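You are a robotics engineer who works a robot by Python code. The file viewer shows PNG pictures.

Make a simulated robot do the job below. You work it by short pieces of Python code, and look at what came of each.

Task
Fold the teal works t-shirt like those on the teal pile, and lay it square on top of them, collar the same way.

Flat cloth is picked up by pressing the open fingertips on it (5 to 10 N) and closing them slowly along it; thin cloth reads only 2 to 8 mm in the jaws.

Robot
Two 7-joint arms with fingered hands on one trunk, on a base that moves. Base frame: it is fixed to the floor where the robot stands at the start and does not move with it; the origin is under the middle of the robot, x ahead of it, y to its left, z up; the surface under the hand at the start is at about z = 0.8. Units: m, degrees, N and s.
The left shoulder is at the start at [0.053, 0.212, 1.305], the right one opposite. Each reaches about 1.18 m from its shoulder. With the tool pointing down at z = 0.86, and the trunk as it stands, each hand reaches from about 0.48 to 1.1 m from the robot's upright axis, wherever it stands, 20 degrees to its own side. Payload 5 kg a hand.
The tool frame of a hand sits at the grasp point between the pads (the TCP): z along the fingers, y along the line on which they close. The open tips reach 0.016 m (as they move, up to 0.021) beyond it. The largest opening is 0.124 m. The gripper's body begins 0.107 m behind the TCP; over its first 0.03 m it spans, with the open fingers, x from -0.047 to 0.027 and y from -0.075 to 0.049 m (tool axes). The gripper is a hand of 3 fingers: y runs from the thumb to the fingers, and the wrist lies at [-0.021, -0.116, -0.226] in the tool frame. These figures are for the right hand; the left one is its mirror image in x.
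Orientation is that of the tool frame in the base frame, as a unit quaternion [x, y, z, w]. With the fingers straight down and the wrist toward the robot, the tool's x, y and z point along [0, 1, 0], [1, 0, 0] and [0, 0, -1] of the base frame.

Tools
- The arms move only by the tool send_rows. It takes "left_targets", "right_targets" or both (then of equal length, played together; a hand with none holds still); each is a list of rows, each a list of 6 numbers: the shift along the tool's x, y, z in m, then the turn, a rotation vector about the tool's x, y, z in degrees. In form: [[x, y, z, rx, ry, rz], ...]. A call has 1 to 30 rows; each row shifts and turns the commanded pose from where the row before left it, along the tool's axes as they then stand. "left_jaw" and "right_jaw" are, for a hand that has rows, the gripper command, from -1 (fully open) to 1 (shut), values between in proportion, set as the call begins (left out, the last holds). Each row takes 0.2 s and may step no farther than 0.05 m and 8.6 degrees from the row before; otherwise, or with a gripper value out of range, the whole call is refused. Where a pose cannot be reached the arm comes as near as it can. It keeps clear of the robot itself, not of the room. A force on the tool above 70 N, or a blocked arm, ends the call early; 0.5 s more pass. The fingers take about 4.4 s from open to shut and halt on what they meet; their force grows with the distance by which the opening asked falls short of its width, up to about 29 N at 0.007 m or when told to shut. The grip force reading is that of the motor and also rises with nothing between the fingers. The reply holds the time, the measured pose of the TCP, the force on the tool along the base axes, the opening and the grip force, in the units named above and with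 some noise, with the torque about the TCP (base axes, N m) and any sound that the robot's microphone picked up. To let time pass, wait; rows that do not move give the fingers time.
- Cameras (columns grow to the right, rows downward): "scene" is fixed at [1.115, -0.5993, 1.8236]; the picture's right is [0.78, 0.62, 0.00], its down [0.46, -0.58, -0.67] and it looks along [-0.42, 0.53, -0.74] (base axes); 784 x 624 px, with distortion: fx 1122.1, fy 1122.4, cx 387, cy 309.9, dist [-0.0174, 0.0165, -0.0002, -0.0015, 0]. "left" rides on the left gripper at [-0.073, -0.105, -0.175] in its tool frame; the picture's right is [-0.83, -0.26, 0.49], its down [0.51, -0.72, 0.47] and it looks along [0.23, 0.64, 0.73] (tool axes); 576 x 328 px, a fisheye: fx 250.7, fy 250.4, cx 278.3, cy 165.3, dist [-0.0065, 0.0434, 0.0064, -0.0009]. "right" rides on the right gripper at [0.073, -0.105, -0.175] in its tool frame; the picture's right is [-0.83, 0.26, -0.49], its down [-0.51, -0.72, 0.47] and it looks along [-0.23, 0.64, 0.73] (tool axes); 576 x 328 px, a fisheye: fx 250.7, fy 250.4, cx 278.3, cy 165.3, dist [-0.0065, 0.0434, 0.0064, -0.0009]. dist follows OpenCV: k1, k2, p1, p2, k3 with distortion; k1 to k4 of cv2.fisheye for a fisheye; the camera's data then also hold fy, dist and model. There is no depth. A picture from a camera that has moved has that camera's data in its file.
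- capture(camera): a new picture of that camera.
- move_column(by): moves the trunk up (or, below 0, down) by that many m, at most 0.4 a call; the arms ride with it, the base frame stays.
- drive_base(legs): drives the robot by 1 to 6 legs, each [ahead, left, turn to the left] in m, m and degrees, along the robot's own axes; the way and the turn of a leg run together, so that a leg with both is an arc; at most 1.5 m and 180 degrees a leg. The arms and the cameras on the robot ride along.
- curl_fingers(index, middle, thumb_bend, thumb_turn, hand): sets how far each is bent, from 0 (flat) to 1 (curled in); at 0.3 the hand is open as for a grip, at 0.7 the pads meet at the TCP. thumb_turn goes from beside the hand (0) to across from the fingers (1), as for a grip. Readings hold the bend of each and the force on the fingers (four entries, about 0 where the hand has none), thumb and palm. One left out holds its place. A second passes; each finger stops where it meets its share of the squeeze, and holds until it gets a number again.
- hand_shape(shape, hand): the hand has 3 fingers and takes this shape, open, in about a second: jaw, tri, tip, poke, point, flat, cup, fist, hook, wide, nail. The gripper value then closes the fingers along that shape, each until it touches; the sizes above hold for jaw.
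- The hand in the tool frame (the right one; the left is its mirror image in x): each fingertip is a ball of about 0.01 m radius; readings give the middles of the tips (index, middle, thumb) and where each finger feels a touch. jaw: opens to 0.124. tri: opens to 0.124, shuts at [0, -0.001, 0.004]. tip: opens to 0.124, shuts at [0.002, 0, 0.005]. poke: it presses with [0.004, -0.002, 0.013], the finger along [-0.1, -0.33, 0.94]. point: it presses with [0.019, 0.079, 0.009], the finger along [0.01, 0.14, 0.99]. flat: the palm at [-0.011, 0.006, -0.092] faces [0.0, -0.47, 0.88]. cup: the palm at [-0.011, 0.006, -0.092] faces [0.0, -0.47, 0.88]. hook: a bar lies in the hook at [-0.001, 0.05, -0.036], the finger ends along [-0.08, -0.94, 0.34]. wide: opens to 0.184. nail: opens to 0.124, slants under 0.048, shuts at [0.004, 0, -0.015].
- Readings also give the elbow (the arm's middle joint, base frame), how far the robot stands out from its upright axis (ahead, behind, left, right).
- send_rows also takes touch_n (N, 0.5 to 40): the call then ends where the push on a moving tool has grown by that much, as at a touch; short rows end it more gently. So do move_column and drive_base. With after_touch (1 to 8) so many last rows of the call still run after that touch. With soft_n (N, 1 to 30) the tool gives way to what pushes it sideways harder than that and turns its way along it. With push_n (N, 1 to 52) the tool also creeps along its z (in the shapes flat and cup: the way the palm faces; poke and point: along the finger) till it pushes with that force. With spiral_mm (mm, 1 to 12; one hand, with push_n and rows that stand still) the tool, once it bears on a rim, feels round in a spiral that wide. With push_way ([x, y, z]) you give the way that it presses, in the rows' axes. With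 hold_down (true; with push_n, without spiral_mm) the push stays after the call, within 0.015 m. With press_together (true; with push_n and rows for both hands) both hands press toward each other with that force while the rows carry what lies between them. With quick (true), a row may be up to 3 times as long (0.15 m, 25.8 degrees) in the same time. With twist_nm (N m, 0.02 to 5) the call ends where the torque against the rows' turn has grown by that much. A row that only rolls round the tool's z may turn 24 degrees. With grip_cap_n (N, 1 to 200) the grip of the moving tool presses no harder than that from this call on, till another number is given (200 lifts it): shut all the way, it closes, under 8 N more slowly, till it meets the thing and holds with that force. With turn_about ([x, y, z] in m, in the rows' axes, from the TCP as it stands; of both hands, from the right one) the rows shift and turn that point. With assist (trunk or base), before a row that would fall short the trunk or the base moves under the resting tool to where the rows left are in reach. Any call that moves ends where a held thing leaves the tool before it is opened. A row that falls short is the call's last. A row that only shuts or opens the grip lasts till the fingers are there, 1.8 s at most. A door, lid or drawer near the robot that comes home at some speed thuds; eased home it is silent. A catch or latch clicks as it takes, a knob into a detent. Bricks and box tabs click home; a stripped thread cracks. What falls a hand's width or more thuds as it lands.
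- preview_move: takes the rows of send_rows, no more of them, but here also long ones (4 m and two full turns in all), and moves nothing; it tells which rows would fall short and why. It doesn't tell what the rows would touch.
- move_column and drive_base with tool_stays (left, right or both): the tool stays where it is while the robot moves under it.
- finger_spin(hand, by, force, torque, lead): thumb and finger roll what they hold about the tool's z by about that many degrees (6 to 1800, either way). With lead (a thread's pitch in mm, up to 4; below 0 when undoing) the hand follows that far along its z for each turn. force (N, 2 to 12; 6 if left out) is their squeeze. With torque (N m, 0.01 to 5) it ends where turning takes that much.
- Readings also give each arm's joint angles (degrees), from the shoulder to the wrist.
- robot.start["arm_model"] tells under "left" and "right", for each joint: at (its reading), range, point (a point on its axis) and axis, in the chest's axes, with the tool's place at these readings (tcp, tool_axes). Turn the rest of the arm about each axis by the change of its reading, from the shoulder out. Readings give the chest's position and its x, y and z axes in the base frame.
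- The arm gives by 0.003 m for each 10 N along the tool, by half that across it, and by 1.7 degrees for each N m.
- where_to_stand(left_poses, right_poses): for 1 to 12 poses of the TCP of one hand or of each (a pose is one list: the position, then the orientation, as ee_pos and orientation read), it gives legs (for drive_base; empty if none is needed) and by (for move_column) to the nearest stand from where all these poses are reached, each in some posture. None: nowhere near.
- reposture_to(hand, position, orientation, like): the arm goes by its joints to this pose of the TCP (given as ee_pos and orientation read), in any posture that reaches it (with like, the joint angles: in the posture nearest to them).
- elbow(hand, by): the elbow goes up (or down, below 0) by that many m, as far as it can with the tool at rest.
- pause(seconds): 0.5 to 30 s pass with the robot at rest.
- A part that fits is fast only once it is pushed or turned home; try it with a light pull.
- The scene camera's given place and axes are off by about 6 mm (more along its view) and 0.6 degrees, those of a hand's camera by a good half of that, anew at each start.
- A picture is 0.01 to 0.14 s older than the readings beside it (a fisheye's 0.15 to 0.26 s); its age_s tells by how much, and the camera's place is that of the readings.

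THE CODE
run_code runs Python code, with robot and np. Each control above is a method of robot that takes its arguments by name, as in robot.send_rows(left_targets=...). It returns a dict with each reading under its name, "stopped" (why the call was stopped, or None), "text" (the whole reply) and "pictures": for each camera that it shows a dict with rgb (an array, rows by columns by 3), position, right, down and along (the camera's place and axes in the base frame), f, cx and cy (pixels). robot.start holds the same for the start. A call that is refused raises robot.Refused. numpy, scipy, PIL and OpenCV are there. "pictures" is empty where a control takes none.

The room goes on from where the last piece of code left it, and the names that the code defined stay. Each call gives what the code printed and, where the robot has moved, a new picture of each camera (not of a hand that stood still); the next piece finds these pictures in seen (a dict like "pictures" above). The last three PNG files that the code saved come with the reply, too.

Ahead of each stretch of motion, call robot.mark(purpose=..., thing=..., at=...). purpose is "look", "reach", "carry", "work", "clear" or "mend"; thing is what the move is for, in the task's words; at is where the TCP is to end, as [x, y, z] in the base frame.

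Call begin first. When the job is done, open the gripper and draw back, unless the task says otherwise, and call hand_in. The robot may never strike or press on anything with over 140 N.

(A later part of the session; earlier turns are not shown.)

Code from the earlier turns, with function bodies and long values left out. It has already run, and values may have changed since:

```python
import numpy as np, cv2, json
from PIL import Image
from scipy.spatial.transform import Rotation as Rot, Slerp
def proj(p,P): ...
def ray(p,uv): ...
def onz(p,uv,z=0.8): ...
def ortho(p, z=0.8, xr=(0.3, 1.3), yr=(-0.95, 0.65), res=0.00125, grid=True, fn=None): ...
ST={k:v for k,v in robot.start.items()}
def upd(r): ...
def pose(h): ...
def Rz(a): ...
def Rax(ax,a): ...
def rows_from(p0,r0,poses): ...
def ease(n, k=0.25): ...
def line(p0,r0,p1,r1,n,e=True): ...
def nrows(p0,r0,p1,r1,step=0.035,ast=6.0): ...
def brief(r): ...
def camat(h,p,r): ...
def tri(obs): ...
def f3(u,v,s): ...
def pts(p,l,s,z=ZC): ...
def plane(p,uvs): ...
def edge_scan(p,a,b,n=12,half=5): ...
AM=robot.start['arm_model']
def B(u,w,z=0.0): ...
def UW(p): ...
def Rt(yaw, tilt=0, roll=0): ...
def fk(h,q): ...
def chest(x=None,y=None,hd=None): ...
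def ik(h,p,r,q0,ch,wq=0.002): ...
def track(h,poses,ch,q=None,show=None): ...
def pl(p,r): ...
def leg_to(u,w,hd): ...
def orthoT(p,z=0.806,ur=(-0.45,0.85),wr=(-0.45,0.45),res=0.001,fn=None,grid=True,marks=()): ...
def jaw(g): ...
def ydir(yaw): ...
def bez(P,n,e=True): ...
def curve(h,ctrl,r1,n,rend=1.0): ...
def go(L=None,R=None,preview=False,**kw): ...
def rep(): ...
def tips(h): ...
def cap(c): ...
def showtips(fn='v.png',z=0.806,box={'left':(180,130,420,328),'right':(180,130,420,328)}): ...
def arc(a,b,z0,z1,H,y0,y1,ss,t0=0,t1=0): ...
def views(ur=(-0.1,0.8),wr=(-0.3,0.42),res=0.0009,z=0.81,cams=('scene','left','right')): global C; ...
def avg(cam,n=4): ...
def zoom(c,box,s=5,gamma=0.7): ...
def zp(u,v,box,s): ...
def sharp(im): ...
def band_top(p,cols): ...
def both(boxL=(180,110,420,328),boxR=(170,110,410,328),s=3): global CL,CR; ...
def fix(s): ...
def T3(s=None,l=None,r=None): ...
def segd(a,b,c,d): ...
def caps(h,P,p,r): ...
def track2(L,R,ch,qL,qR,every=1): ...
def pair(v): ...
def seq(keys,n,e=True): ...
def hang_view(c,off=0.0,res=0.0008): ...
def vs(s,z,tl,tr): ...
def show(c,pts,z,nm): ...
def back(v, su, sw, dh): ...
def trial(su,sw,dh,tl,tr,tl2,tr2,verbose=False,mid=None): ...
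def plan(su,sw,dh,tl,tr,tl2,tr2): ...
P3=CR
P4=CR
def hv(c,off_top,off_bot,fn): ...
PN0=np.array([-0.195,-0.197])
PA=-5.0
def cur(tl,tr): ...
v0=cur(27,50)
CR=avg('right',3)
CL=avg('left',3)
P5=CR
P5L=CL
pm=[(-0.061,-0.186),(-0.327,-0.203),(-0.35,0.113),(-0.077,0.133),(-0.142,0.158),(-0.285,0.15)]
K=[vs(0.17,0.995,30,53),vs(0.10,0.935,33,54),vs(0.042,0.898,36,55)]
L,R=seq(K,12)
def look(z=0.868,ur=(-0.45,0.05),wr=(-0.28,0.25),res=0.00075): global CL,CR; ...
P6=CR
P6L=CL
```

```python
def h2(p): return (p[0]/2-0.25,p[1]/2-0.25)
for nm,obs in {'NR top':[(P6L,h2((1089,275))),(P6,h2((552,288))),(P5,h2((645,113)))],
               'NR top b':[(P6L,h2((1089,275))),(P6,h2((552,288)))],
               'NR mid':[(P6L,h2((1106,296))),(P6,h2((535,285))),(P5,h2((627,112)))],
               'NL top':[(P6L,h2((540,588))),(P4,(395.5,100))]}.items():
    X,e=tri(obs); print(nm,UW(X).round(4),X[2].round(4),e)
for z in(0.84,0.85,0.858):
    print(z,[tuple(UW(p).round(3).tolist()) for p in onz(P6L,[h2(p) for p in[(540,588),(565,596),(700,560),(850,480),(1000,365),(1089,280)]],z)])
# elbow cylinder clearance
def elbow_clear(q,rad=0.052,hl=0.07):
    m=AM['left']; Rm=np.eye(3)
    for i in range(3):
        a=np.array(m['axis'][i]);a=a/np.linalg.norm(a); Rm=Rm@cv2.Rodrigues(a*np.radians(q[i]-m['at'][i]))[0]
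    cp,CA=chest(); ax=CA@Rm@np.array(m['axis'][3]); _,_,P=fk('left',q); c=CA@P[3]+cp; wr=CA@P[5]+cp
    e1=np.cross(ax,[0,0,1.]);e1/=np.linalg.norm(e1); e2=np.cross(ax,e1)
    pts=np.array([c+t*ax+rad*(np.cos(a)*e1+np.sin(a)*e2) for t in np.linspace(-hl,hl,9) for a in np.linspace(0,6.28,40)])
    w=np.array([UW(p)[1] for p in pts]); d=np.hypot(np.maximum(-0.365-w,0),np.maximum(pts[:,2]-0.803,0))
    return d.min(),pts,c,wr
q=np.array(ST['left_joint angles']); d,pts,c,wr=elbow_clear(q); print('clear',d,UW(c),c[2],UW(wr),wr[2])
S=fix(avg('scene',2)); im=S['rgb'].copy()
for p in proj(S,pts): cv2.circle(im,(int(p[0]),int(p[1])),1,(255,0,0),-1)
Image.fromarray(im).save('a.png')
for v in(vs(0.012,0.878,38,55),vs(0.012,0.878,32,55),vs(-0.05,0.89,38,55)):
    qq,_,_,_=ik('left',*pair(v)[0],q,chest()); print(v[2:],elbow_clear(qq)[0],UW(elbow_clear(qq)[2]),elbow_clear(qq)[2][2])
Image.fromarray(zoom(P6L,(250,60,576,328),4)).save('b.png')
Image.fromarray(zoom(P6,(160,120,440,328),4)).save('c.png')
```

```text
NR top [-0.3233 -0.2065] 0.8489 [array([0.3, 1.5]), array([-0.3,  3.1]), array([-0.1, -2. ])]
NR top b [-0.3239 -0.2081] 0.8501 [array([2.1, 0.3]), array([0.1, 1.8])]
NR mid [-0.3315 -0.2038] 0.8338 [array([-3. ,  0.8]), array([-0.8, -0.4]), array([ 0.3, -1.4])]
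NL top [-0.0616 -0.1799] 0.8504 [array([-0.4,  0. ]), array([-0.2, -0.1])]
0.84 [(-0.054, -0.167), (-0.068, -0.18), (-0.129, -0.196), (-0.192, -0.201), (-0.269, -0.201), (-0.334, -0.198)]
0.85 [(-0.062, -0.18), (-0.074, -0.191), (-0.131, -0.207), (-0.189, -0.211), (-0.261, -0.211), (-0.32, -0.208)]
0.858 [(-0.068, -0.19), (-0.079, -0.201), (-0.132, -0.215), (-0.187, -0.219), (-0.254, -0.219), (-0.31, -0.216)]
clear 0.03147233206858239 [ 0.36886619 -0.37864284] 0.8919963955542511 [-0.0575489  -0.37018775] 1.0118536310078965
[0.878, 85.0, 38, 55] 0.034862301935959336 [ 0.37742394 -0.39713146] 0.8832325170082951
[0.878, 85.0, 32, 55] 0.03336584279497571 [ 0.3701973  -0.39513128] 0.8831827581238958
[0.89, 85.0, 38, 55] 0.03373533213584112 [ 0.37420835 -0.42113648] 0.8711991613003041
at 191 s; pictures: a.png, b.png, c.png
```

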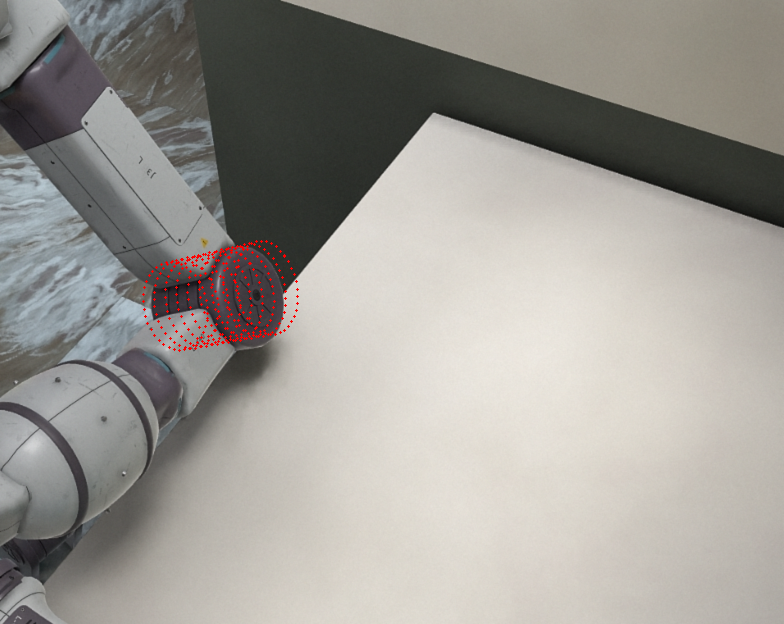

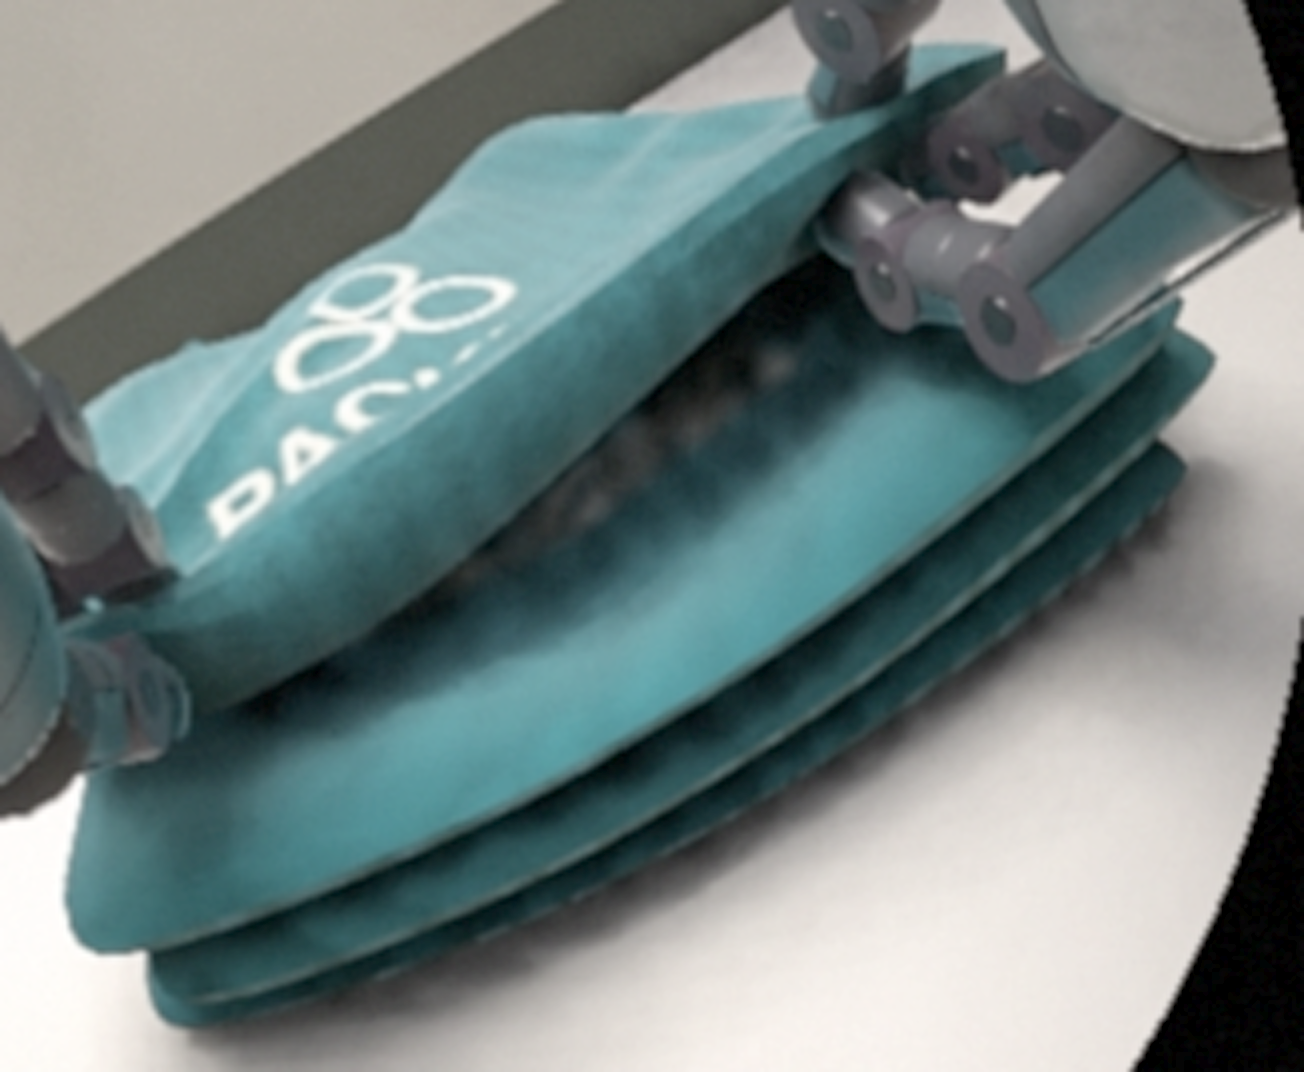

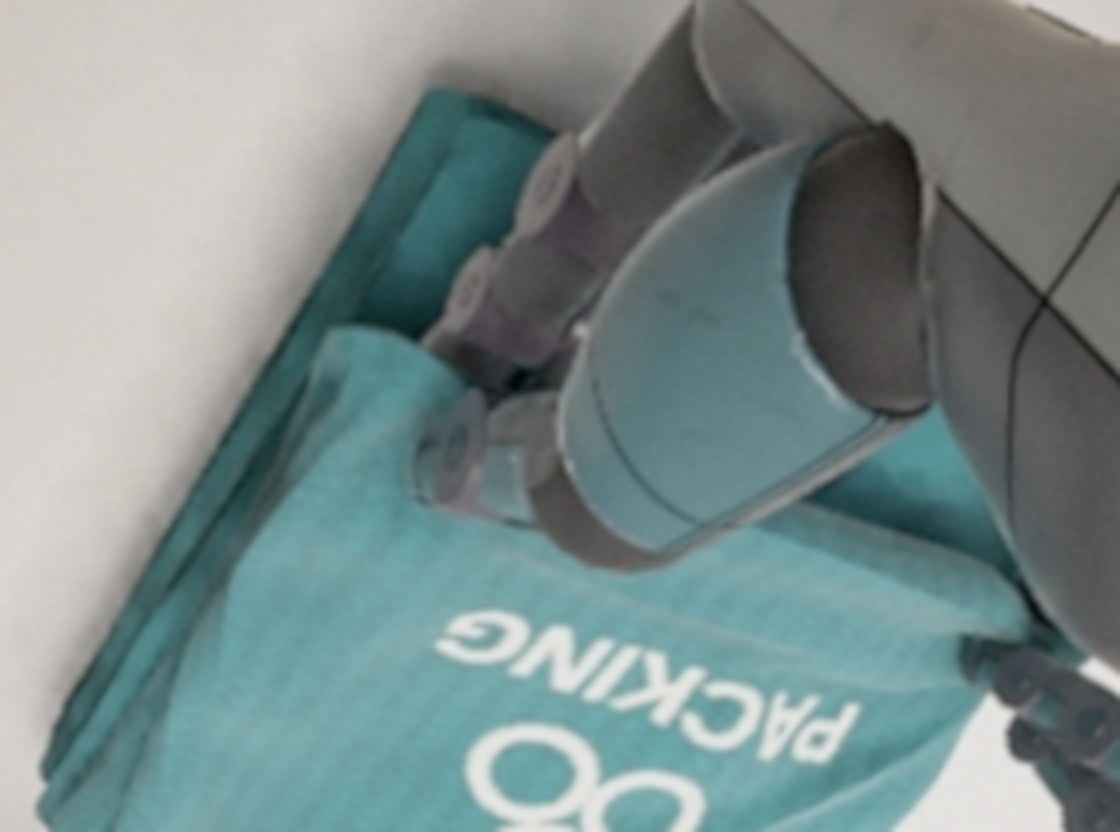

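```python
bL=(250,60,576,328); bR=(160,120,440,328)
F={'ring L':((325,362),(657,810)),'ring R':((455,303),(533,778)),'P':((243,497),(838,722)),'A':((315,445),(785,712)),'corner R':((1003,50),(335,328))}
for k,(a,b) in F.items():
    X,e=tri([(P6L,zp(*a,bL,4)),(P6,zp(*b,bR,4))]); print(k,UW(X).round(4),X[2].round(4),e)
pts=[(330,335),(300,400),(270,470),(225,570),(185,680),(130,790),(50,810)]
for z in(0.86,0.87,0.88): print('pk right',z,[tuple(UW(p).round(3).tolist()) for p in onz(P6,[zp(*p,bR,4) for p in pts],z)])
pts=[(985,700),(950,770),(915,825)]
for z in(0.86,0.87,0.88,0.89): print('pk left',z,[tuple(UW(p).round(3).tolist()) for p in onz(P6,[zp(*p,bR,4) for p in pts],z)])
pts=[(470,110),(410,210),(355,295),(250,460),(170,590),(80,740)]
for z in(0.845,0.85): print('pile right',z,[tuple(UW(p).round(3).tolist()) for p in onz(P6,[zp(*p,bR,4) for p in pts],z)])
print('cams',UW(P6['position']),P6['position'][2],UW(P6L['position']),P6L['position'][2])
# pile print from P5L / P4
Image.fromarray(np.hstack([orthoT(P5L,z=0.852,ur=(-0.4,0.0),wr=(-0.25,0.2),res=0.0007),orthoT(P4,z=0.852,ur=(-0.4,0.0),wr=(-0.25,0.2),res=0.0007)])).save('a.png')
Image.fromarray(np.hstack([orthoT(P3,z=0.852,ur=(-0.4,0.0),wr=(-0.25,0.2),res=0.0007),orthoT(P6,z=0.872,ur=(-0.4,0.0),wr=(-0.25,0.2),res=0.0007)])).save('b.png')
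```

```text
ring L [-0.1723 -0.0482] 0.8942 [array([-1.5, -0.8]), array([-0.7, -1.4])]
ring R [-0.2158 -0.045 ] 0.8882 [array([-2.6, -1.3]), array([-1. , -2.7])]
P [-0.1339 -0.0981] 0.8891 [array([-1. , -0.5]), array([-0.5, -0.8])]
A [-0.1567 -0.0976] 0.8903 [array([-0.7, -0.4]), array([-0.3, -0.6])]
corner R [-0.3346 -0.1666] 0.9028 [array([-1.3, -0.2]), array([-0.2, -1.4])]
pk right 0.86 [(-0.327, -0.142), (-0.326, -0.121), (-0.324, -0.096), (-0.322, -0.056), (-0.316, -0.004), (-0.313, 0.066), (-0.336, 0.098)]
pk right 0.87 [(-0.329, -0.147), (-0.328, -0.127), (-0.326, -0.104), (-0.323, -0.065), (-0.318, -0.015), (-0.316, 0.052), (-0.338, 0.082)]
pk right 0.88 [(-0.33, -0.152), (-0.329, -0.133), (-0.328, -0.111), (-0.325, -0.074), (-0.32, -0.026), (-0.318, 0.037), (-0.339, 0.067)]
pk left 0.86 [(-0.039, -0.1), (-0.021, -0.062), (-0.008, -0.027)]
pk left 0.87 [(-0.054, -0.107), (-0.037, -0.071), (-0.024, -0.037)]
pk left 0.88 [(-0.068, -0.114), (-0.052, -0.079), (-0.04, -0.047)]
pk left 0.89 [(-0.083, -0.121), (-0.067, -0.088), (-0.056, -0.057)]
pile right 0.845 [(-0.321, -0.206), (-0.322, -0.176), (-0.324, -0.148), (-0.328, -0.086), (-0.331, -0.026), (-0.336, 0.068)]
pile right 0.85 [(-0.322, -0.207), (-0.323, -0.178), (-0.325, -0.15), (-0.329, -0.09), (-0.332, -0.03), (-0.336, 0.061)]
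cams [-0.36403374 -0.25468036] 1.0837 [-0.15484443 -0.33886824] 0.9767
at 191 s; pictures: a.png, b.png
```

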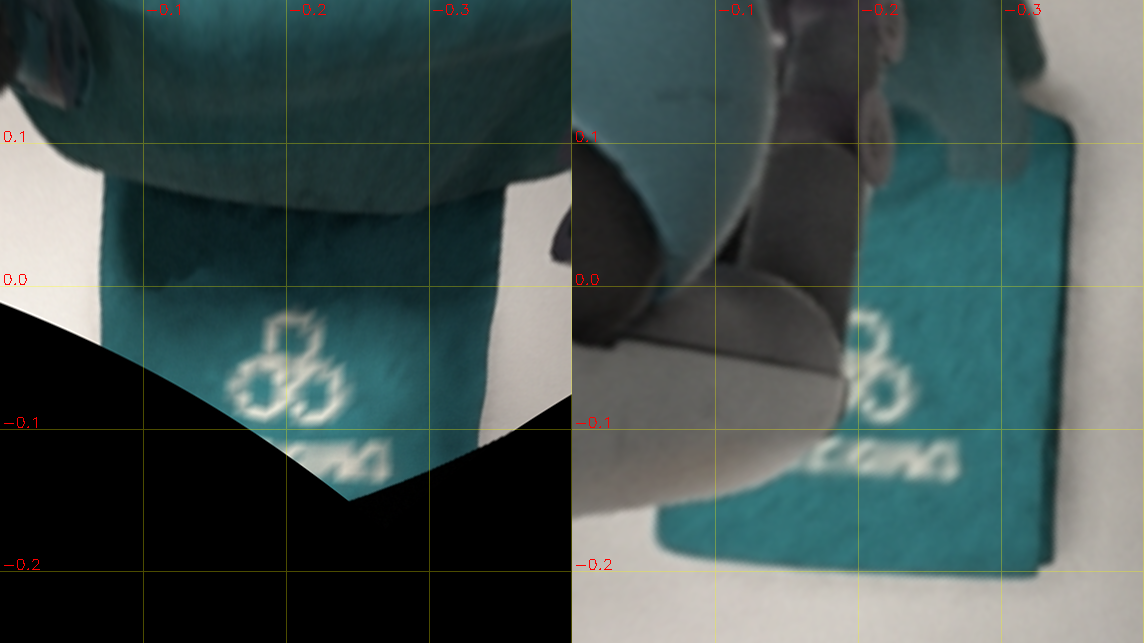

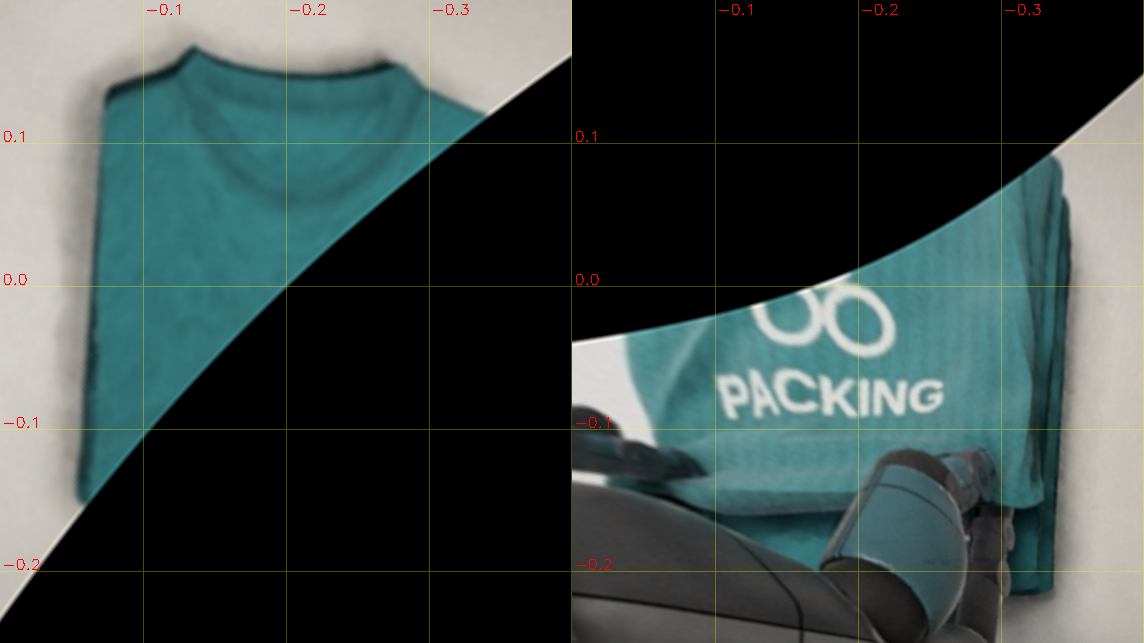

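```python
vA=vs(0.042,0.898,36,55)
VF=vs(0.011,0.883,38,55); VF[3]=90-6.3; VF[0]-=0.001
L,R=seq([vA,VF],7)
go(L,R)
look(z=0.88); P7=CR; P7L=CL
Image.fromarray(zoom(P7L,bL,4)).save('b.png'); Image.fromarray(zoom(P7,bR,4)).save('c.png')
```

```text
t 195.7 stopped None
  left uwz [-0.0961 -0.1751] 0.8852 yaw -6.2 F [0.9, -1.3, 3.7] gap 0.0 gf 29.4 [0.0, 0.0, 0.0, 0.0, 1.4, 0.0] 
     tips [[-0.0077, 0.0067, 0.0059], [0.0146, 0.0066, 0.006], [0.0014, -0.0169, 0.0039]] q [44.1, 19.0, -70.3, 119.8, -45.2, -92.1, 72.1] elbow [ 0.38 -0.39] 0.886
  right uwz [-0.2961 -0.1967] 0.8828 yaw -185.8 F [-0.2, 1.9, 0.0] gap 0.0 gf 28.9 [0.1, 0.1, 0.0, 0.0, 0.0, 0.0] 
     tips [[0.0087, 0.0052, 0.0057], [-0.0162, 0.0051, 0.005], [0.0034, -0.0176, 0.0053]] q [92.4, 65.0, -97.1, 125.6, 53.6, -66.0, -120.0] elbow [-0.56 -0.62] 1.2281
at 198 s; pictures: scene, right, left, a.png, b.png, c.png
```

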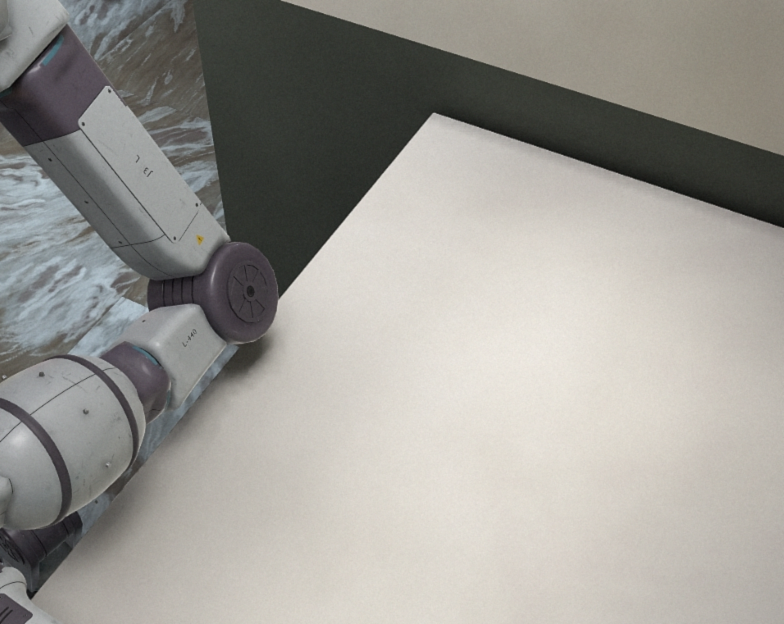

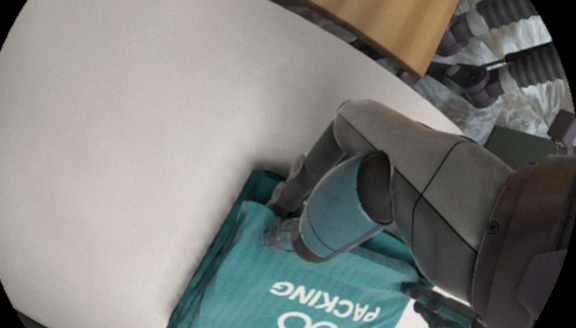

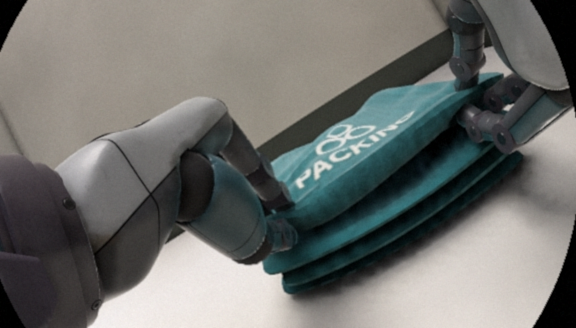

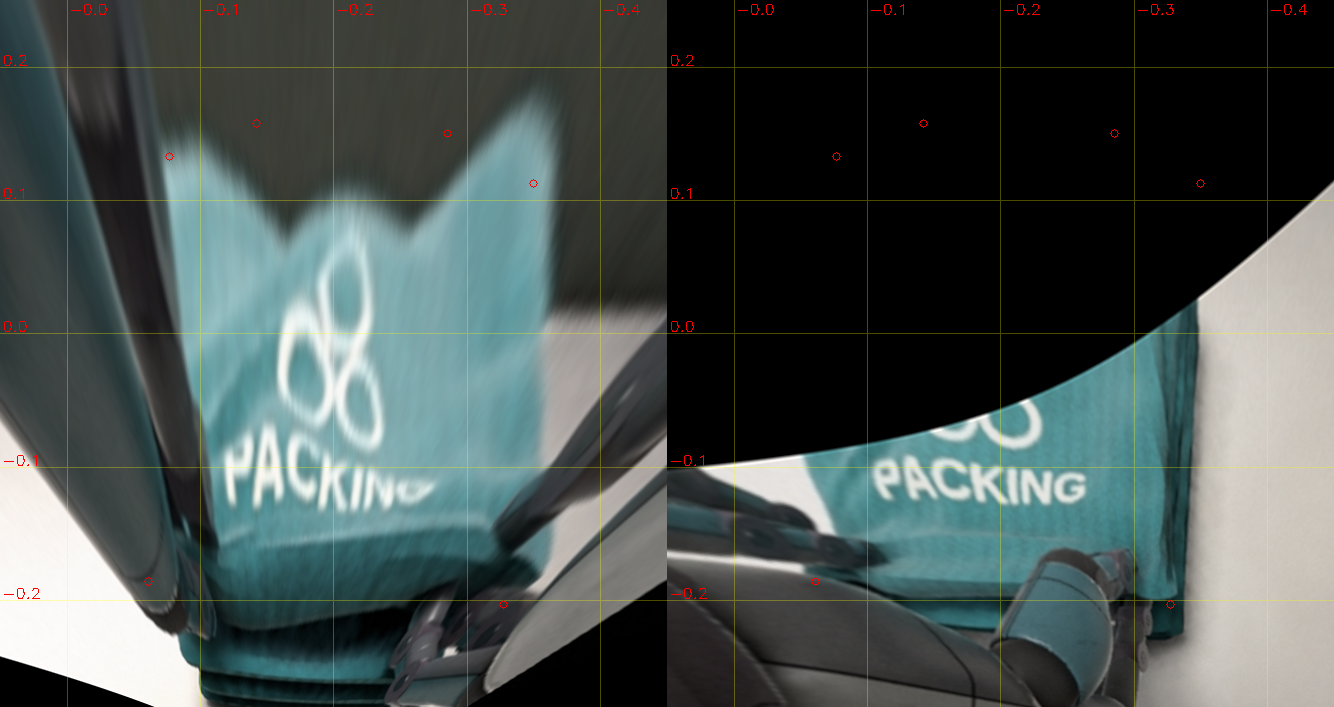

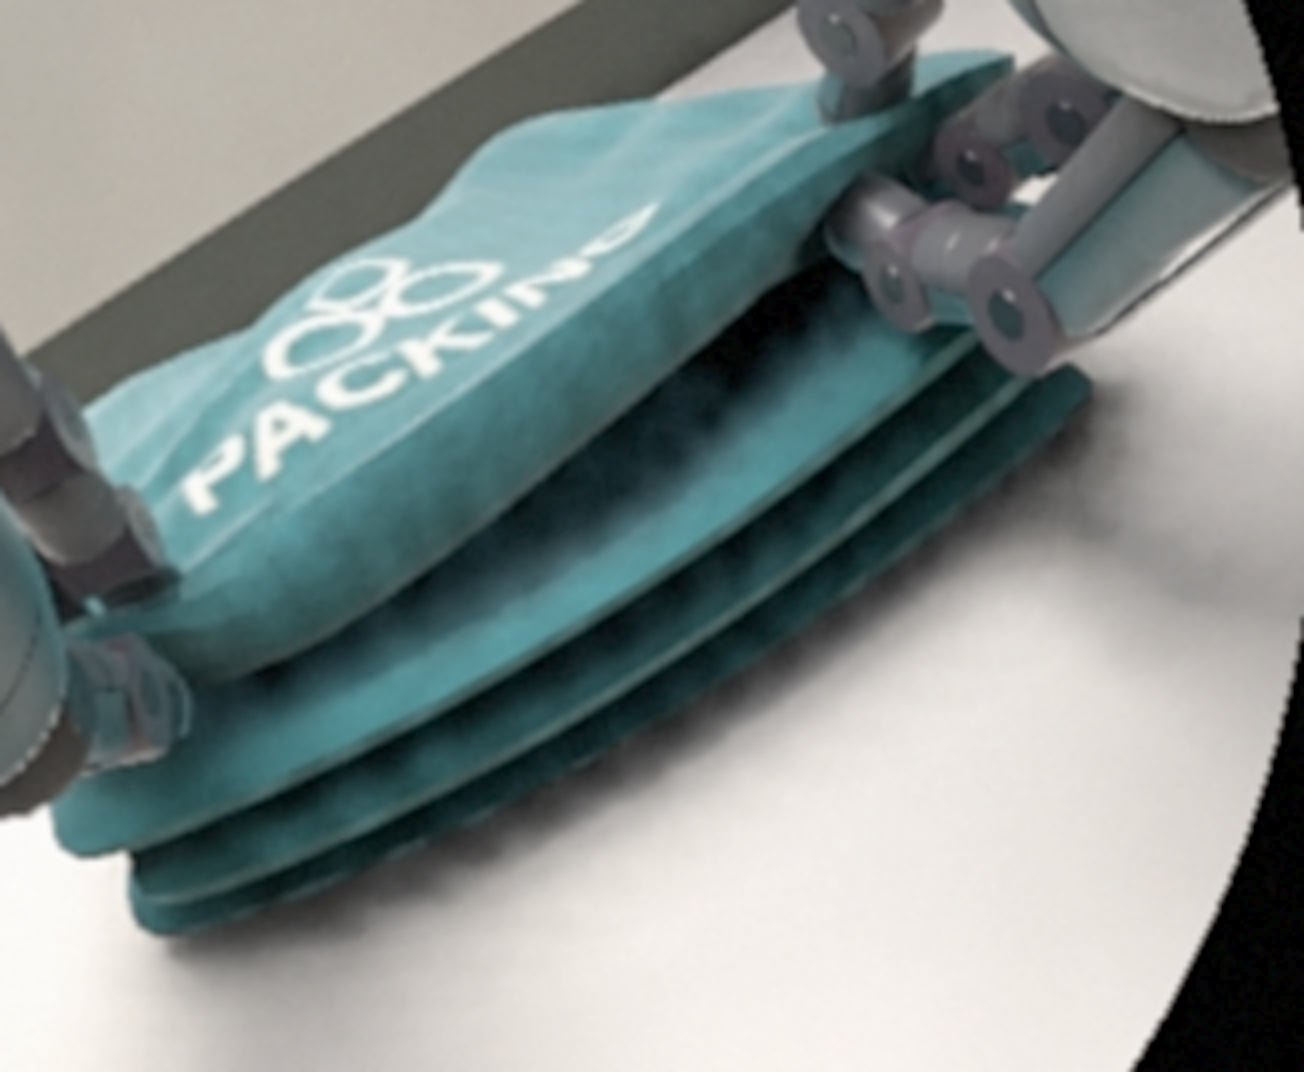

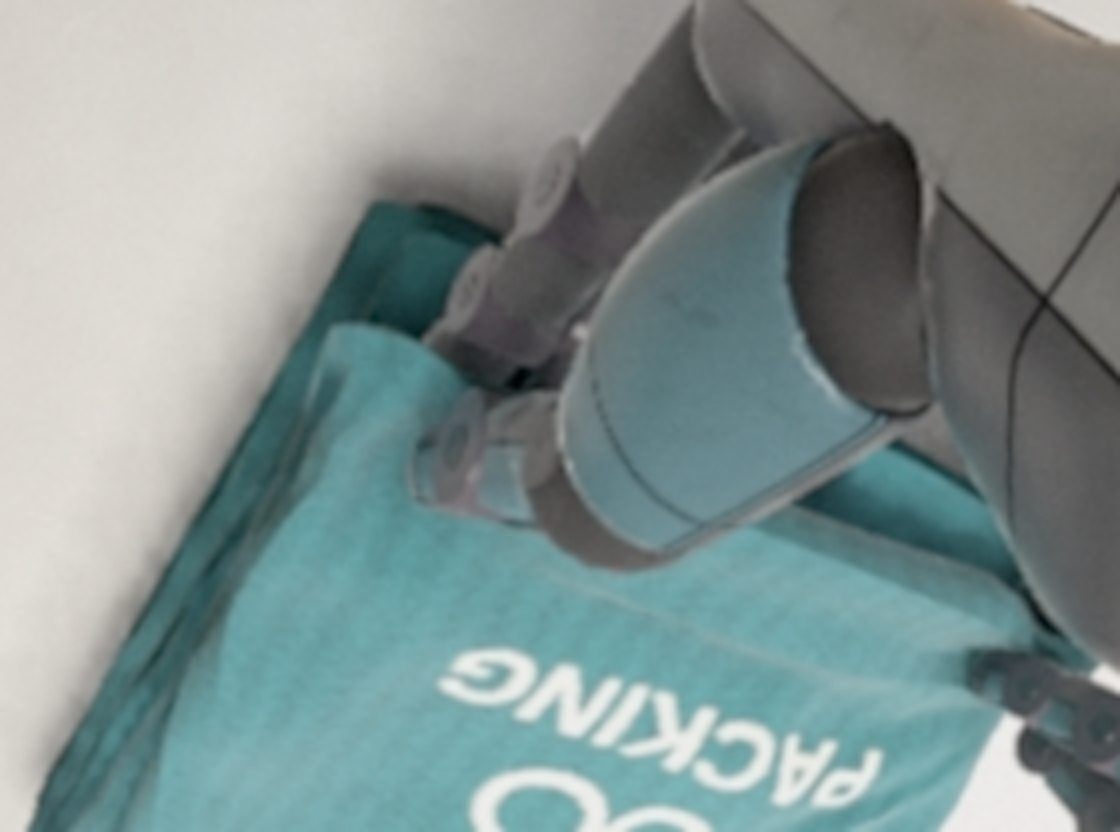

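```python
VG=list(VF); VG[0]+=0.0005; VG[1]-=0.007; VG[2]=0.8855
(pL0,rL0),(pR0,rR0)=pair(VG)
from scipy.interpolate import PchipInterpolator
from scipy.spatial.transform import Slerp
def retreat(p0,r0,tilt,pe,re,n=28):
    u0,w0=UW(p0); z0=p0[2]; sn=np.sin(np.radians(tilt))
    T=[0,1,6,11,16,n]
    K=np.array([[u0,w0,z0],[u0,w0,z0+0.001],[u0,w0-0.004,z0+0.001+0.015*sn],[u0+0.003,w0-0.04,z0+0.028+0.015*sn],
                [u0+(pe[0]-u0)*0.2,w0-0.075,z0+0.095],pe])
    P=PchipInterpolator(T,K)(np.arange(1,n+1)); f=np.clip((np.arange(1,n+1)-11)/(n-11),0,1); f=f*f*(3-2*f)
    S=Slerp([0,1],Rot.concatenate([r0,re]))
    return [(B(*p),S(x)) for p,x in zip(P,f)]
Lr=retreat(pL0,rL0,38,[0.04,-0.27,1.09],Rt(-15,-2)); Rr_=retreat(pR0,rR0,55,[-0.32,-0.275,1.11],Rt(174,52))
go(Lr,Rr_,preview=True)
qL=np.array(ST['left_joint angles']); qR=np.array(ST['right_joint angles'])
track2(Lr,Rr_,chest(),qL,qR,every=3)
q=qL; cl=[]
for p,r_ in Lr: q,_,_,_=ik('left',p,r_,q,chest()); cl.append(elbow_clear(q)[0])
print(np.round(cl,3))
for h,P in(('left',Lr),('right',Rr_)):
    c=camat(h,*P[-1]); print(h,proj(c,np.array([B(u,w,0.88) for u,w in pm])).round(0).tolist())
```

```text
left_targets 28 max step 0.016 3.3
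right_targets 28 max step 0.015 0.3
left hand would fall short: row 22, 23, 24, 25, 26, 27, 28 (row 22: joint 4, 6 at its end (1 is at the shoulder); short by 0.014 m and 3.0 degrees; the last pose is in reach with the trunk moved by -0.25 m; with assist the robot looks for a place from which the rows are in reach)
left fingertips at the last pose, as now bent (base frame): [[0.601, -0.352, 1.082], [0.604, -0.329, 1.081], [0.579, -0.341, 1.083]]
right fingertips at the last pose, as now bent (base frame): [[0.655, -0.709, 1.103], [0.653, -0.684, 1.103], [0.668, -0.702, 1.121]]
0 L e0.000 [ 44.  19. -71. 121. -45. -93.  72.] [ 0.38 -0.4 ] 0.88 | R e0.000 [  92.   66.  -97.  127.   53.  -66. -119.] [-0.56 -0.62] 1.23 | clr 0.085 ('cam', 'hand')
3 L e0.000 [ 44.  19. -70. 121. -45. -93.  71.] [ 0.38 -0.4 ] 0.88 | R e0.000 [  93.   66.  -97.  127.   54.  -67. -120.] [-0.56 -0.62] 1.23 | clr 0.085 ('cam', 'hand')
6 L e0.000 [ 44.  18. -71. 122. -45. -94.  70.] [ 0.38 -0.4 ] 0.88 | R e0.000 [  93.   67.  -97.  129.   54.  -68. -119.] [-0.56 -0.63] 1.24 | clr 0.085 ('cam', 'hand')
9 L e0.000 [ 43.  18. -72. 125. -47. -97.  68.] [ 0.37 -0.4 ] 0.88 | R e0.000 [  94.   70.  -96.  133.   55.  -69. -119.] [-0.57 -0.65] 1.25 | clr 0.085 ('cam', 'hand')
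12 L e0.000 [  43.   17.  -72.  130.  -47. -101.   64.] [ 0.36 -0.4 ] 0.88 | R e0.000 [  96.   73.  -95.  137.   57.  -71. -119.] [-0.57 -0.68] 1.26 | clr 0.091 ('cam', 'hand')
15 L e0.000 [  44.   15.  -68.  137.  -40. -107.   57.] [ 0.35 -0.4 ] 0.88 | R e0.000 [  98.   76.  -94.  140.   61.  -73. -121.] [-0.58 -0.7 ] 1.27 | clr 0.104 ('cam', 'wrist')
18 L e0.000 [  44.   12.  -60.  142.  -29. -114.   48.] [ 0.33 -0.4 ] 0.88 | R e0.000 [ 102.   77.  -91.  140.   67.  -76. -123.] [-0.58 -0.71] 1.28 | clr 0.113 ('cam', 'wrist')
21 L e0.007 [  31.   -8.  -40.  143.  -35. -114.   17.] [ 0.19 -0.53] 0.85 | R e0.000 [ 105.   78.  -89.  140.   73.  -79. -125.] [-0.58 -0.71] 1.29 | clr 0.131 ('cam', 'wrist')
24 L e0.020 [  28.  -22.  -31.  143.  -42. -114.   -3.] [ 0.1  -0.58] 0.88 | R e0.000 [ 108.   78.  -87.  139.   78.  -82. -127.] [-0.58 -0.71] 1.3 | clr 0.159 ('cam', 'wrist')
27 L e0.044 [  30.  -22.  -30.  143.  -46. -114.   -7.] [ 0.1  -0.57] 0.88 | R e0.000 [ 110.   78.  -84.  138.   82.  -84. -128.] [-0.58 -0.71] 1.31 | clr 0.178 ('wrist', 'wrist')
[0.035 0.035 0.035 0.035 0.035 0.034 0.034 0.035 0.034 0.033 0.033 0.033
 0.032 0.032 0.032 0.031 0.032 0.03  0.03  0.028 0.041 0.083 0.12  0.143
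 0.14  0.137 0.133 0.129]
left [[360.0, 186.0], [458.0, 95.0], [358.0, 47.0], [281.0, 107.0], [295.0, 88.0], [334.0, 57.0]]
right [[356.0, 242.0], [245.0, 186.0], [182.0, 294.0], [281.0, 329.0], [254.0, 329.0], [203.0, 312.0]]
at 200 s; pictures: scene
```

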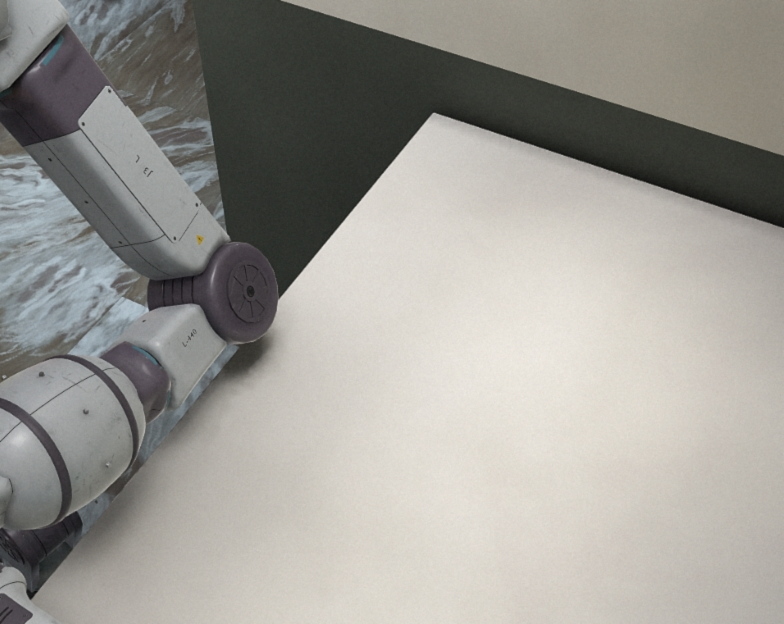

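```python
def retreat(p0,r0,tilt,mid,pe,re,n=28):
    u0,w0=UW(p0); z0=p0[2]; sn=np.sin(np.radians(tilt))
    T=[0,1,6,11,17,n]
    K=np.array([[u0,w0,z0],[u0,w0,z0+0.001],[u0,w0-0.004,z0+0.001+0.015*sn],[u0+0.002,w0-0.036,z0+0.03+0.015*sn],
                [u0+mid[0],w0+mid[1],z0+mid[2]],pe])
    P=PchipInterpolator(T,K)(np.arange(1,n+1)); f=np.clip((np.arange(1,n+1)-11)/(n-11),0,1); f=f*f*(3-2*f)
    S=Slerp([0,1],Rot.concatenate([r0,re]))
    return [(B(*p),S(x)) for p,x in zip(P,f)]
best=[]
for pe in([0.08,-0.12,1.08],[0.10,-0.08,1.1],[0.06,-0.15,1.06],[0.12,-0.12,1.1],[0.05,-0.1,1.12]):
  for yaw in(-10,-25,0):
    for t in(5,15,25):
        re=Rt(yaw,-t); c=camat('left',B(*pe),re); px=proj(c,np.array([B(u,w,0.88) for u,w in pm]))
        Lr=retreat(pL0,rL0,38,[0.04,-0.03,0.115],pe,re); q=qL; mm=99; ec=1
        for p,r_ in Lr[8::4]+Lr[-1:]:
            q,e,_,_=ik('left',p,r_,q,chest()); mm=min(mm,np.min(np.abs(np.array(AM['left']['range'])-q[:,None]))); ec=min(ec,elbow_clear(q)[0])
        print(pe,yaw,t,'marg %.0f elb %.3f'%(mm,ec),'x',px[:,0].min().round(),px[:,0].max().round(),'y',px[:,1].min().round(),px[:,1].max().round(),q.round(0))
```

```text
[0.08, -0.12, 1.08] -10 5 marg 1 elb 0.029 x 341.0 563.0 y 57.0 240.0 [  43.  -21.   -3.  136.  -27. -114.  -12.]
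[0.08, -0.12, 1.08] -10 15 marg 1 elb 0.027 x 355.0 581.0 y 81.0 259.0 [  51.   25.  -30.  141.    6. -111.   43.]
[0.08, -0.12, 1.08] -10 25 marg 1 elb 0.029 x 369.0 603.0 y 105.0 278.0 [  48.   29.  -35.  143.   -2. -103.   46.]
[0.08, -0.12, 1.08] -25 5 marg 3 elb 0.030 x 308.0 510.0 y 61.0 215.0 [  54.   27.  -25.  136.   28. -110.   35.]
[0.08, -0.12, 1.08] -25 15 marg 1 elb 0.031 x 323.0 524.0 y 87.0 234.0 [ 52.  35. -29. 141.  24. -98.  41.]
[0.08, -0.12, 1.08] -25 25 marg 1 elb 0.032 x 337.0 539.0 y 113.0 252.0 [ 48.  39. -31. 143.  16. -87.  43.]
[0.08, -0.12, 1.08] 0 5 marg 1 elb 0.029 x 364.0 597.0 y 61.0 259.0 [  43.  -20.   -8.  135.  -34. -114.   -3.]
[0.08, -0.12, 1.08] 0 15 marg 1 elb 0.029 x 378.0 622.0 y 82.0 278.0 [  43.    3.  -21.  139.  -20. -114.   22.]
[0.08, -0.12, 1.08] 0 25 marg 1 elb 0.028 x 392.0 651.0 y 103.0 299.0 [  50.   25.  -39.  142.  -13. -111.   48.]
[0.1, -0.08, 1.1] -10 5 marg 1 elb 0.028 x 362.0 585.0 y 66.0 255.0 [  49.  -22.    3.  132.  -26. -114.  -17.]
[0.1, -0.08, 1.1] -10 15 marg 3 elb 0.028 x 375.0 608.0 y 88.0 275.0 [  53.   27.  -25.  137.   11. -109.   40.]
[0.1, -0.08, 1.1] -10 25 marg 1 elb 0.030 x 389.0 634.0 y 111.0 296.0 [  51.   34.  -32.  141.    5. -100.   47.]
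[0.1, -0.08, 1.1] -25 5 marg 3 elb 0.030 x 330.0 531.0 y 65.0 223.0 [  56.   29.  -21.  132.   32. -108.   32.]
[0.1, -0.08, 1.1] -25 15 marg 1 elb 0.031 x 344.0 547.0 y 90.0 242.0 [ 54.  37. -25. 137.  29. -96.  38.]
[0.1, -0.08, 1.1] -25 25 marg 1 elb 0.032 x 358.0 565.0 y 116.0 261.0 [ 50.  44. -29. 140.  21. -83.  44.]
[0.1, -0.08, 1.1] 0 5 marg 1 elb 0.029 x 384.0 619.0 y 72.0 279.0 [  48.  -19.   -2.  132.  -32. -114.   -6.]
[0.1, -0.08, 1.1] 0 15 marg 1 elb 0.028 x 397.0 650.0 y 93.0 301.0 [  47.    6.  -17.  136.  -14. -114.   22.]
[0.1, -0.08, 1.1] 0 25 marg 2 elb 0.026 x -10000.0 516.0 y -10000.0 325.0 [  51.   27.  -33.  139.   -7. -109.   47.]
[0.06, -0.15, 1.06] -10 5 marg 1 elb 0.029 x 323.0 544.0 y 51.0 229.0 [  38.  -18.  -10.  138.  -26. -114.   -5.]
[0.06, -0.15, 1.06] -10 15 marg 1 elb 0.026 x 337.0 560.0 y 76.0 247.0 [  49.   23.  -35.  142.    1. -113.   44.]
[0.06, -0.15, 1.06] -10 25 marg 1 elb 0.029 x 352.0 578.0 y 100.0 265.0 [  46.   25.  -39.  143.  -10. -106.   45.]
[0.06, -0.15, 1.06] -25 5 marg 3 elb 0.030 x 290.0 492.0 y 57.0 211.0 [  52.   26.  -29.  139.   24. -111.   37.]
[0.06, -0.15, 1.06] -25 15 marg 1 elb 0.031 x 305.0 505.0 y 84.0 229.0 [ 50.  33. -34. 143.  19. -99.  43.]
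[0.06, -0.15, 1.06] -25 25 marg 1 elb 0.032 x 319.0 519.0 y 110.0 247.0 [ 46.  34. -34. 143.  11. -90.  42.]
[0.06, -0.15, 1.06] 0 5 marg 1 elb 0.029 x 347.0 578.0 y 52.0 244.0 [  38.  -18.  -14.  137.  -35. -114.    2.]
[0.06, -0.15, 1.06] 0 15 marg 1 elb 0.026 x 361.0 599.0 y 74.0 262.0 [  40.    3.  -27.  141.  -24. -114.   26.]
[0.06, -0.15, 1.06] 0 25 marg 1 elb 0.026 x 375.0 623.0 y 96.0 280.0 [  47.   22.  -43.  143.  -20. -112.   49.]
[0.12, -0.12, 1.1] -10 5 marg 1 elb 0.030 x 358.0 569.0 y 56.0 226.0 [  45.  -22.    2.  139.  -27. -114.  -18.]
[0.12, -0.12, 1.1] -10 15 marg 1 elb 0.028 x 372.0 589.0 y 80.0 245.0 [  43.    4.  -11.  143.   -6. -114.   11.]
[0.12, -0.12, 1.1] -10 25 marg 1 elb 0.030 x 386.0 611.0 y 103.0 264.0 [  48.   27.  -26.  143.    3. -106.   39.]
[0.12, -0.12, 1.1] -25 5 marg 2 elb 0.030 x 323.0 514.0 y 58.0 200.0 [  53.   30.  -19.  138.   34. -111.   33.]
[0.12, -0.12, 1.1] -25 15 marg 1 elb 0.031 x 338.0 528.0 y 85.0 219.0 [ 50.  37. -21. 143.  29. -99.  38.]
[0.12, -0.12, 1.1] -25 25 marg 1 elb 0.032 x 352.0 544.0 y 111.0 238.0 [ 46.  41. -21. 143.  25. -88.  38.]
[0.12, -0.12, 1.1] 0 5 marg 1 elb 0.028 x 382.0 606.0 y 61.0 247.0 [  45.  -22.   -2.  138.  -35. -114.  -11.]
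[0.12, -0.12, 1.1] 0 15 marg 1 elb 0.026 x 396.0 632.0 y 82.0 267.0 [  42.   -3.  -12.  142.  -22. -114.   10.]
[0.12, -0.12, 1.1] 0 25 marg 1 elb 0.026 x 410.0 663.0 y 103.0 287.0 [  46.   20.  -28.  143.  -14. -113.   37.]
[0.05, -0.1, 1.12] -10 5 marg 1 elb 0.030 x 341.0 556.0 y 80.0 270.0 [  48.  -22.   -6.  132.  -29. -114.  -10.]
[0.05, -0.1, 1.12] -10 15 marg 1 elb 0.028 x 355.0 578.0 y 104.0 293.0 [  48.   -1.  -17.  136.  -13. -114.   13.]
[0.05, -0.1, 1.12] -10 25 marg 2 elb 0.029 x 369.0 603.0 y 128.0 317.0 [  56.   25.  -36.  140.   -1. -107.   45.]
[0.05, -0.1, 1.12] -25 5 marg 1 elb 0.030 x 313.0 512.0 y 81.0 247.0 [  61.   23.  -26.  132.   28. -114.   34.]
[0.05, -0.1, 1.12] -25 15 marg 2 elb 0.031 x 327.0 528.0 y 107.0 268.0 [  58.   29.  -29.  137.   24. -103.   38.]
[0.05, -0.1, 1.12] -25 25 marg 1 elb 0.032 x 340.0 546.0 y 133.0 291.0 [ 56.  35. -34. 141.  17. -92.  44.]
[0.05, -0.1, 1.12] 0 5 marg 1 elb 0.029 x 362.0 583.0 y 85.0 286.0 [  48.  -22.   -9.  131.  -37. -114.   -3.]
[0.05, -0.1, 1.12] 0 15 marg 1 elb 0.029 x 376.0 610.0 y 107.0 310.0 [  47.   -7.  -19.  135.  -28. -114.   13.]
[0.05, -0.1, 1.12] 0 25 marg 1 elb 0.025 x 389.0 643.0 y 128.0 336.0 [  53.   16.  -35.  138.  -16. -113.   39.]
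at 200 s; pictures: none, as the robot has not moved
```

```python
def retreat(p0,r0,tilt,mid,pe,re,n=28,k0=9):
    u0,w0=UW(p0); z0=p0[2]; sn=np.sin(np.radians(tilt))
    T=[0,1,6,11,17,n]
    K=np.array([[u0,w0,z0],[u0,w0,z0+0.001],[u0,w0-0.004,z0+0.001+0.015*sn],[u0+0.002,w0-0.03,z0+0.03+0.015*sn],
                [u0+mid[0],w0+mid[1],z0+mid[2]],pe])
    P=PchipInterpolator(T,K)(np.arange(1,n+1)); f=np.clip((np.arange(1,n+1)-k0)/(n-k0),0,1); f=f*f*(3-2*f)
    S=Slerp([0,1],Rot.concatenate([r0,re]))
    return [(B(*p),S(x)) for p,x in zip(P,f)]
for pe in([0.07,-0.06,1.08],[0.08,-0.02,1.1],[0.06,-0.09,1.05]):
  for yaw,t in((-25,10),(-32,8),(-25,16),(-35,14)):
        re=Rt(yaw,-t); c=camat('left',B(*pe),re); px=proj(c,np.array([B(u,w,0.88) for u,w in pm]))
        Lr=retreat(pL0,rL0,38,[0.035,-0.005,0.11],pe,re); q=qL; mm=99; ec=1
        for p,r_ in Lr[8::3]+Lr[-1:]:
            q,e,_,_=ik('left',p,r_,q,chest()); mm=min(mm,np.min(np.abs(np.array(AM['left']['range'])-q[:,None]))); ec=min(ec,elbow_clear(q)[0])
        print(pe,yaw,t,'marg %.0f elb %.3f'%(mm,ec),'x',px[:,0].min().round(),px[:,0].max().round(),'y',px[:,1].min().round(),px[:,1].max().round(),q.round(0))
```

```text
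[0.07, -0.06, 1.08] -25 10 marg 7 elb 0.031 x 330.0 549.0 y 79.0 252.0 [ 57.  32. -29. 130.  28. -98.  36.]
[0.07, -0.06, 1.08] -32 8 marg 7 elb 0.031 x 315.0 520.0 y 77.0 233.0 [ 59.  35. -29. 128.  37. -95.  32.]
[0.07, -0.06, 1.08] -25 16 marg 6 elb 0.032 x 339.0 559.0 y 94.0 263.0 [ 56.  37. -32. 133.  25. -91.  40.]
[0.07, -0.06, 1.08] -35 14 marg 5 elb 0.032 x 318.0 517.0 y 95.0 238.0 [ 59.  42. -33. 131.  37. -83.  35.]
[0.08, -0.02, 1.1] -25 10 marg 7 elb 0.031 x 351.0 571.0 y 86.0 265.0 [ 60.  32. -27. 125.  31. -97.  33.]
[0.08, -0.02, 1.1] -32 8 marg 7 elb 0.031 x 336.0 541.0 y 82.0 243.0 [ 62.  35. -27. 123.  39. -94.  29.]
[0.08, -0.02, 1.1] -25 16 marg 6 elb 0.032 x 359.0 582.0 y 101.0 277.0 [ 59.  37. -29. 128.  29. -89.  37.]
[0.08, -0.02, 1.1] -35 14 marg 6 elb 0.032 x 338.0 539.0 y 99.0 247.0 [ 61.  42. -31. 126.  41. -82.  31.]
[0.06, -0.09, 1.05] -25 10 marg 7 elb 0.031 x 312.0 533.0 y 70.0 239.0 [ 54.  33. -32. 133.  25. -97.  39.]
[0.06, -0.09, 1.05] -32 8 marg 7 elb 0.031 x 296.0 504.0 y 69.0 223.0 [ 56.  36. -32. 132.  33. -94.  35.]
[0.06, -0.09, 1.05] -25 16 marg 6 elb 0.031 x 320.0 541.0 y 85.0 249.0 [ 53.  37. -35. 136.  21. -90.  43.]
[0.06, -0.09, 1.05] -35 14 marg 5 elb 0.032 x 298.0 501.0 y 87.0 228.0 [ 56.  42. -36. 134.  33. -82.  38.]
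at 200 s; pictures: none, as the robot has not moved
```

```python
Lr=retreat(pL0,rL0,38,[0.035,-0.005,0.11],[0.09,-0.06,1.08],Rt(-30,-8))
Rr_=retreat(pR0,rR0,55,[0.0,-0.05,0.115],[-0.31,-0.245,1.14],Rt(174,52))
r=go(Lr,Rr_,preview=True)
if 'every row is in reach' in r['text']:
    L,R=seq([VF,VG],3); go(L,R)
    robot.mark(purpose='clear',thing='folded teal t-shirt on the teal pile',at=[float(x) for x in Lr[-1][0]])
    go(Lr,Rr_,left_jaw=-1,right_jaw=-1)
    look(z=0.875); P8=CR; P8L=CL
```

```text
left_targets 28 max step 0.025 3.0
right_targets 28 max step 0.014 0.2
every row is in reach
left fingertips at the last pose, as now bent (base frame): [[0.797, -0.267, 1.072], [0.806, -0.246, 1.072], [0.779, -0.251, 1.07]]
right fingertips at the last pose, as now bent (base frame): [[0.683, -0.694, 1.133], [0.681, -0.669, 1.134], [0.696, -0.688, 1.152]]
t 200.9 stopped None
  left uwz [-0.0959 -0.1808] 0.8852 yaw -6.0 F [1.5, -1.5, 3.0] gap 0.0 gf 29.2 [0.0, 0.1, 0.1, 0.1, 0.9, 0.0] 
     tips [[-0.0077, 0.0067, 0.0059], [0.0146, 0.0066, 0.006], [0.0014, -0.0169, 0.0039]] q [43.6, 18.9, -70.3, 120.3, -45.4, -92.4, 72.1] elbow [ 0.38 -0.4 ] 0.8841
  right uwz [-0.2956 -0.2037] 0.8859 yaw -186.3 F [0.0, 2.1, -0.1] gap 0.0 gf 28.5 [0.1, 0.0, 0.0, 0.0, 0.1, 0.0] 
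     tips [[0.0087, 0.0052, 0.0057], [-0.0162, 0.0051, 0.005], [0.0034, -0.0176, 0.0053]] q [92.3, 65.6, -97.0, 126.7, 53.3, -66.6, -119.2] elbow [-0.56 -0.62] 1.2292
t 207.4 stopped None
  left uwz [ 0.0906 -0.0609] 1.0774 yaw -29.8 F [-0.2, 0.0, 0.4] gap 0.1158 gf 0.1 [0.0, 0.0, 0.1, 0.0, 0.1, 0.1] 
     tips [[-0.0091, 0.0714, 0.0046], [0.0162, 0.0716, 0.0051], [-0.0005, -0.0718, 0.0015]] q [56.4, 36.3, -26.5, 129.8, 36.1, -94.9, 32.8] elbow [ 0.51 -0.3 ] 1.0049
  right uwz [-0.3117 -0.2448] 1.1396 yaw -186.0 F [-0.5, 0.3, 0.0] gap 0.1224 gf 0.1 [0.0, 0.1, 0.1, 0.0, 0.0, 0.1] 
     tips [[0.0086, 0.0723, 0.0041], [-0.0146, 0.0717, 0.0053], [-0.0001, -0.0727, 0.0014]] q [112.0, 73.2, -81.9, 134.7, 85.3, -87.5, -127.5] elbow [-0.58 -0.67] 1.3162
at 210 s; pictures: scene, right, left, a.png, b.png, c.png
```

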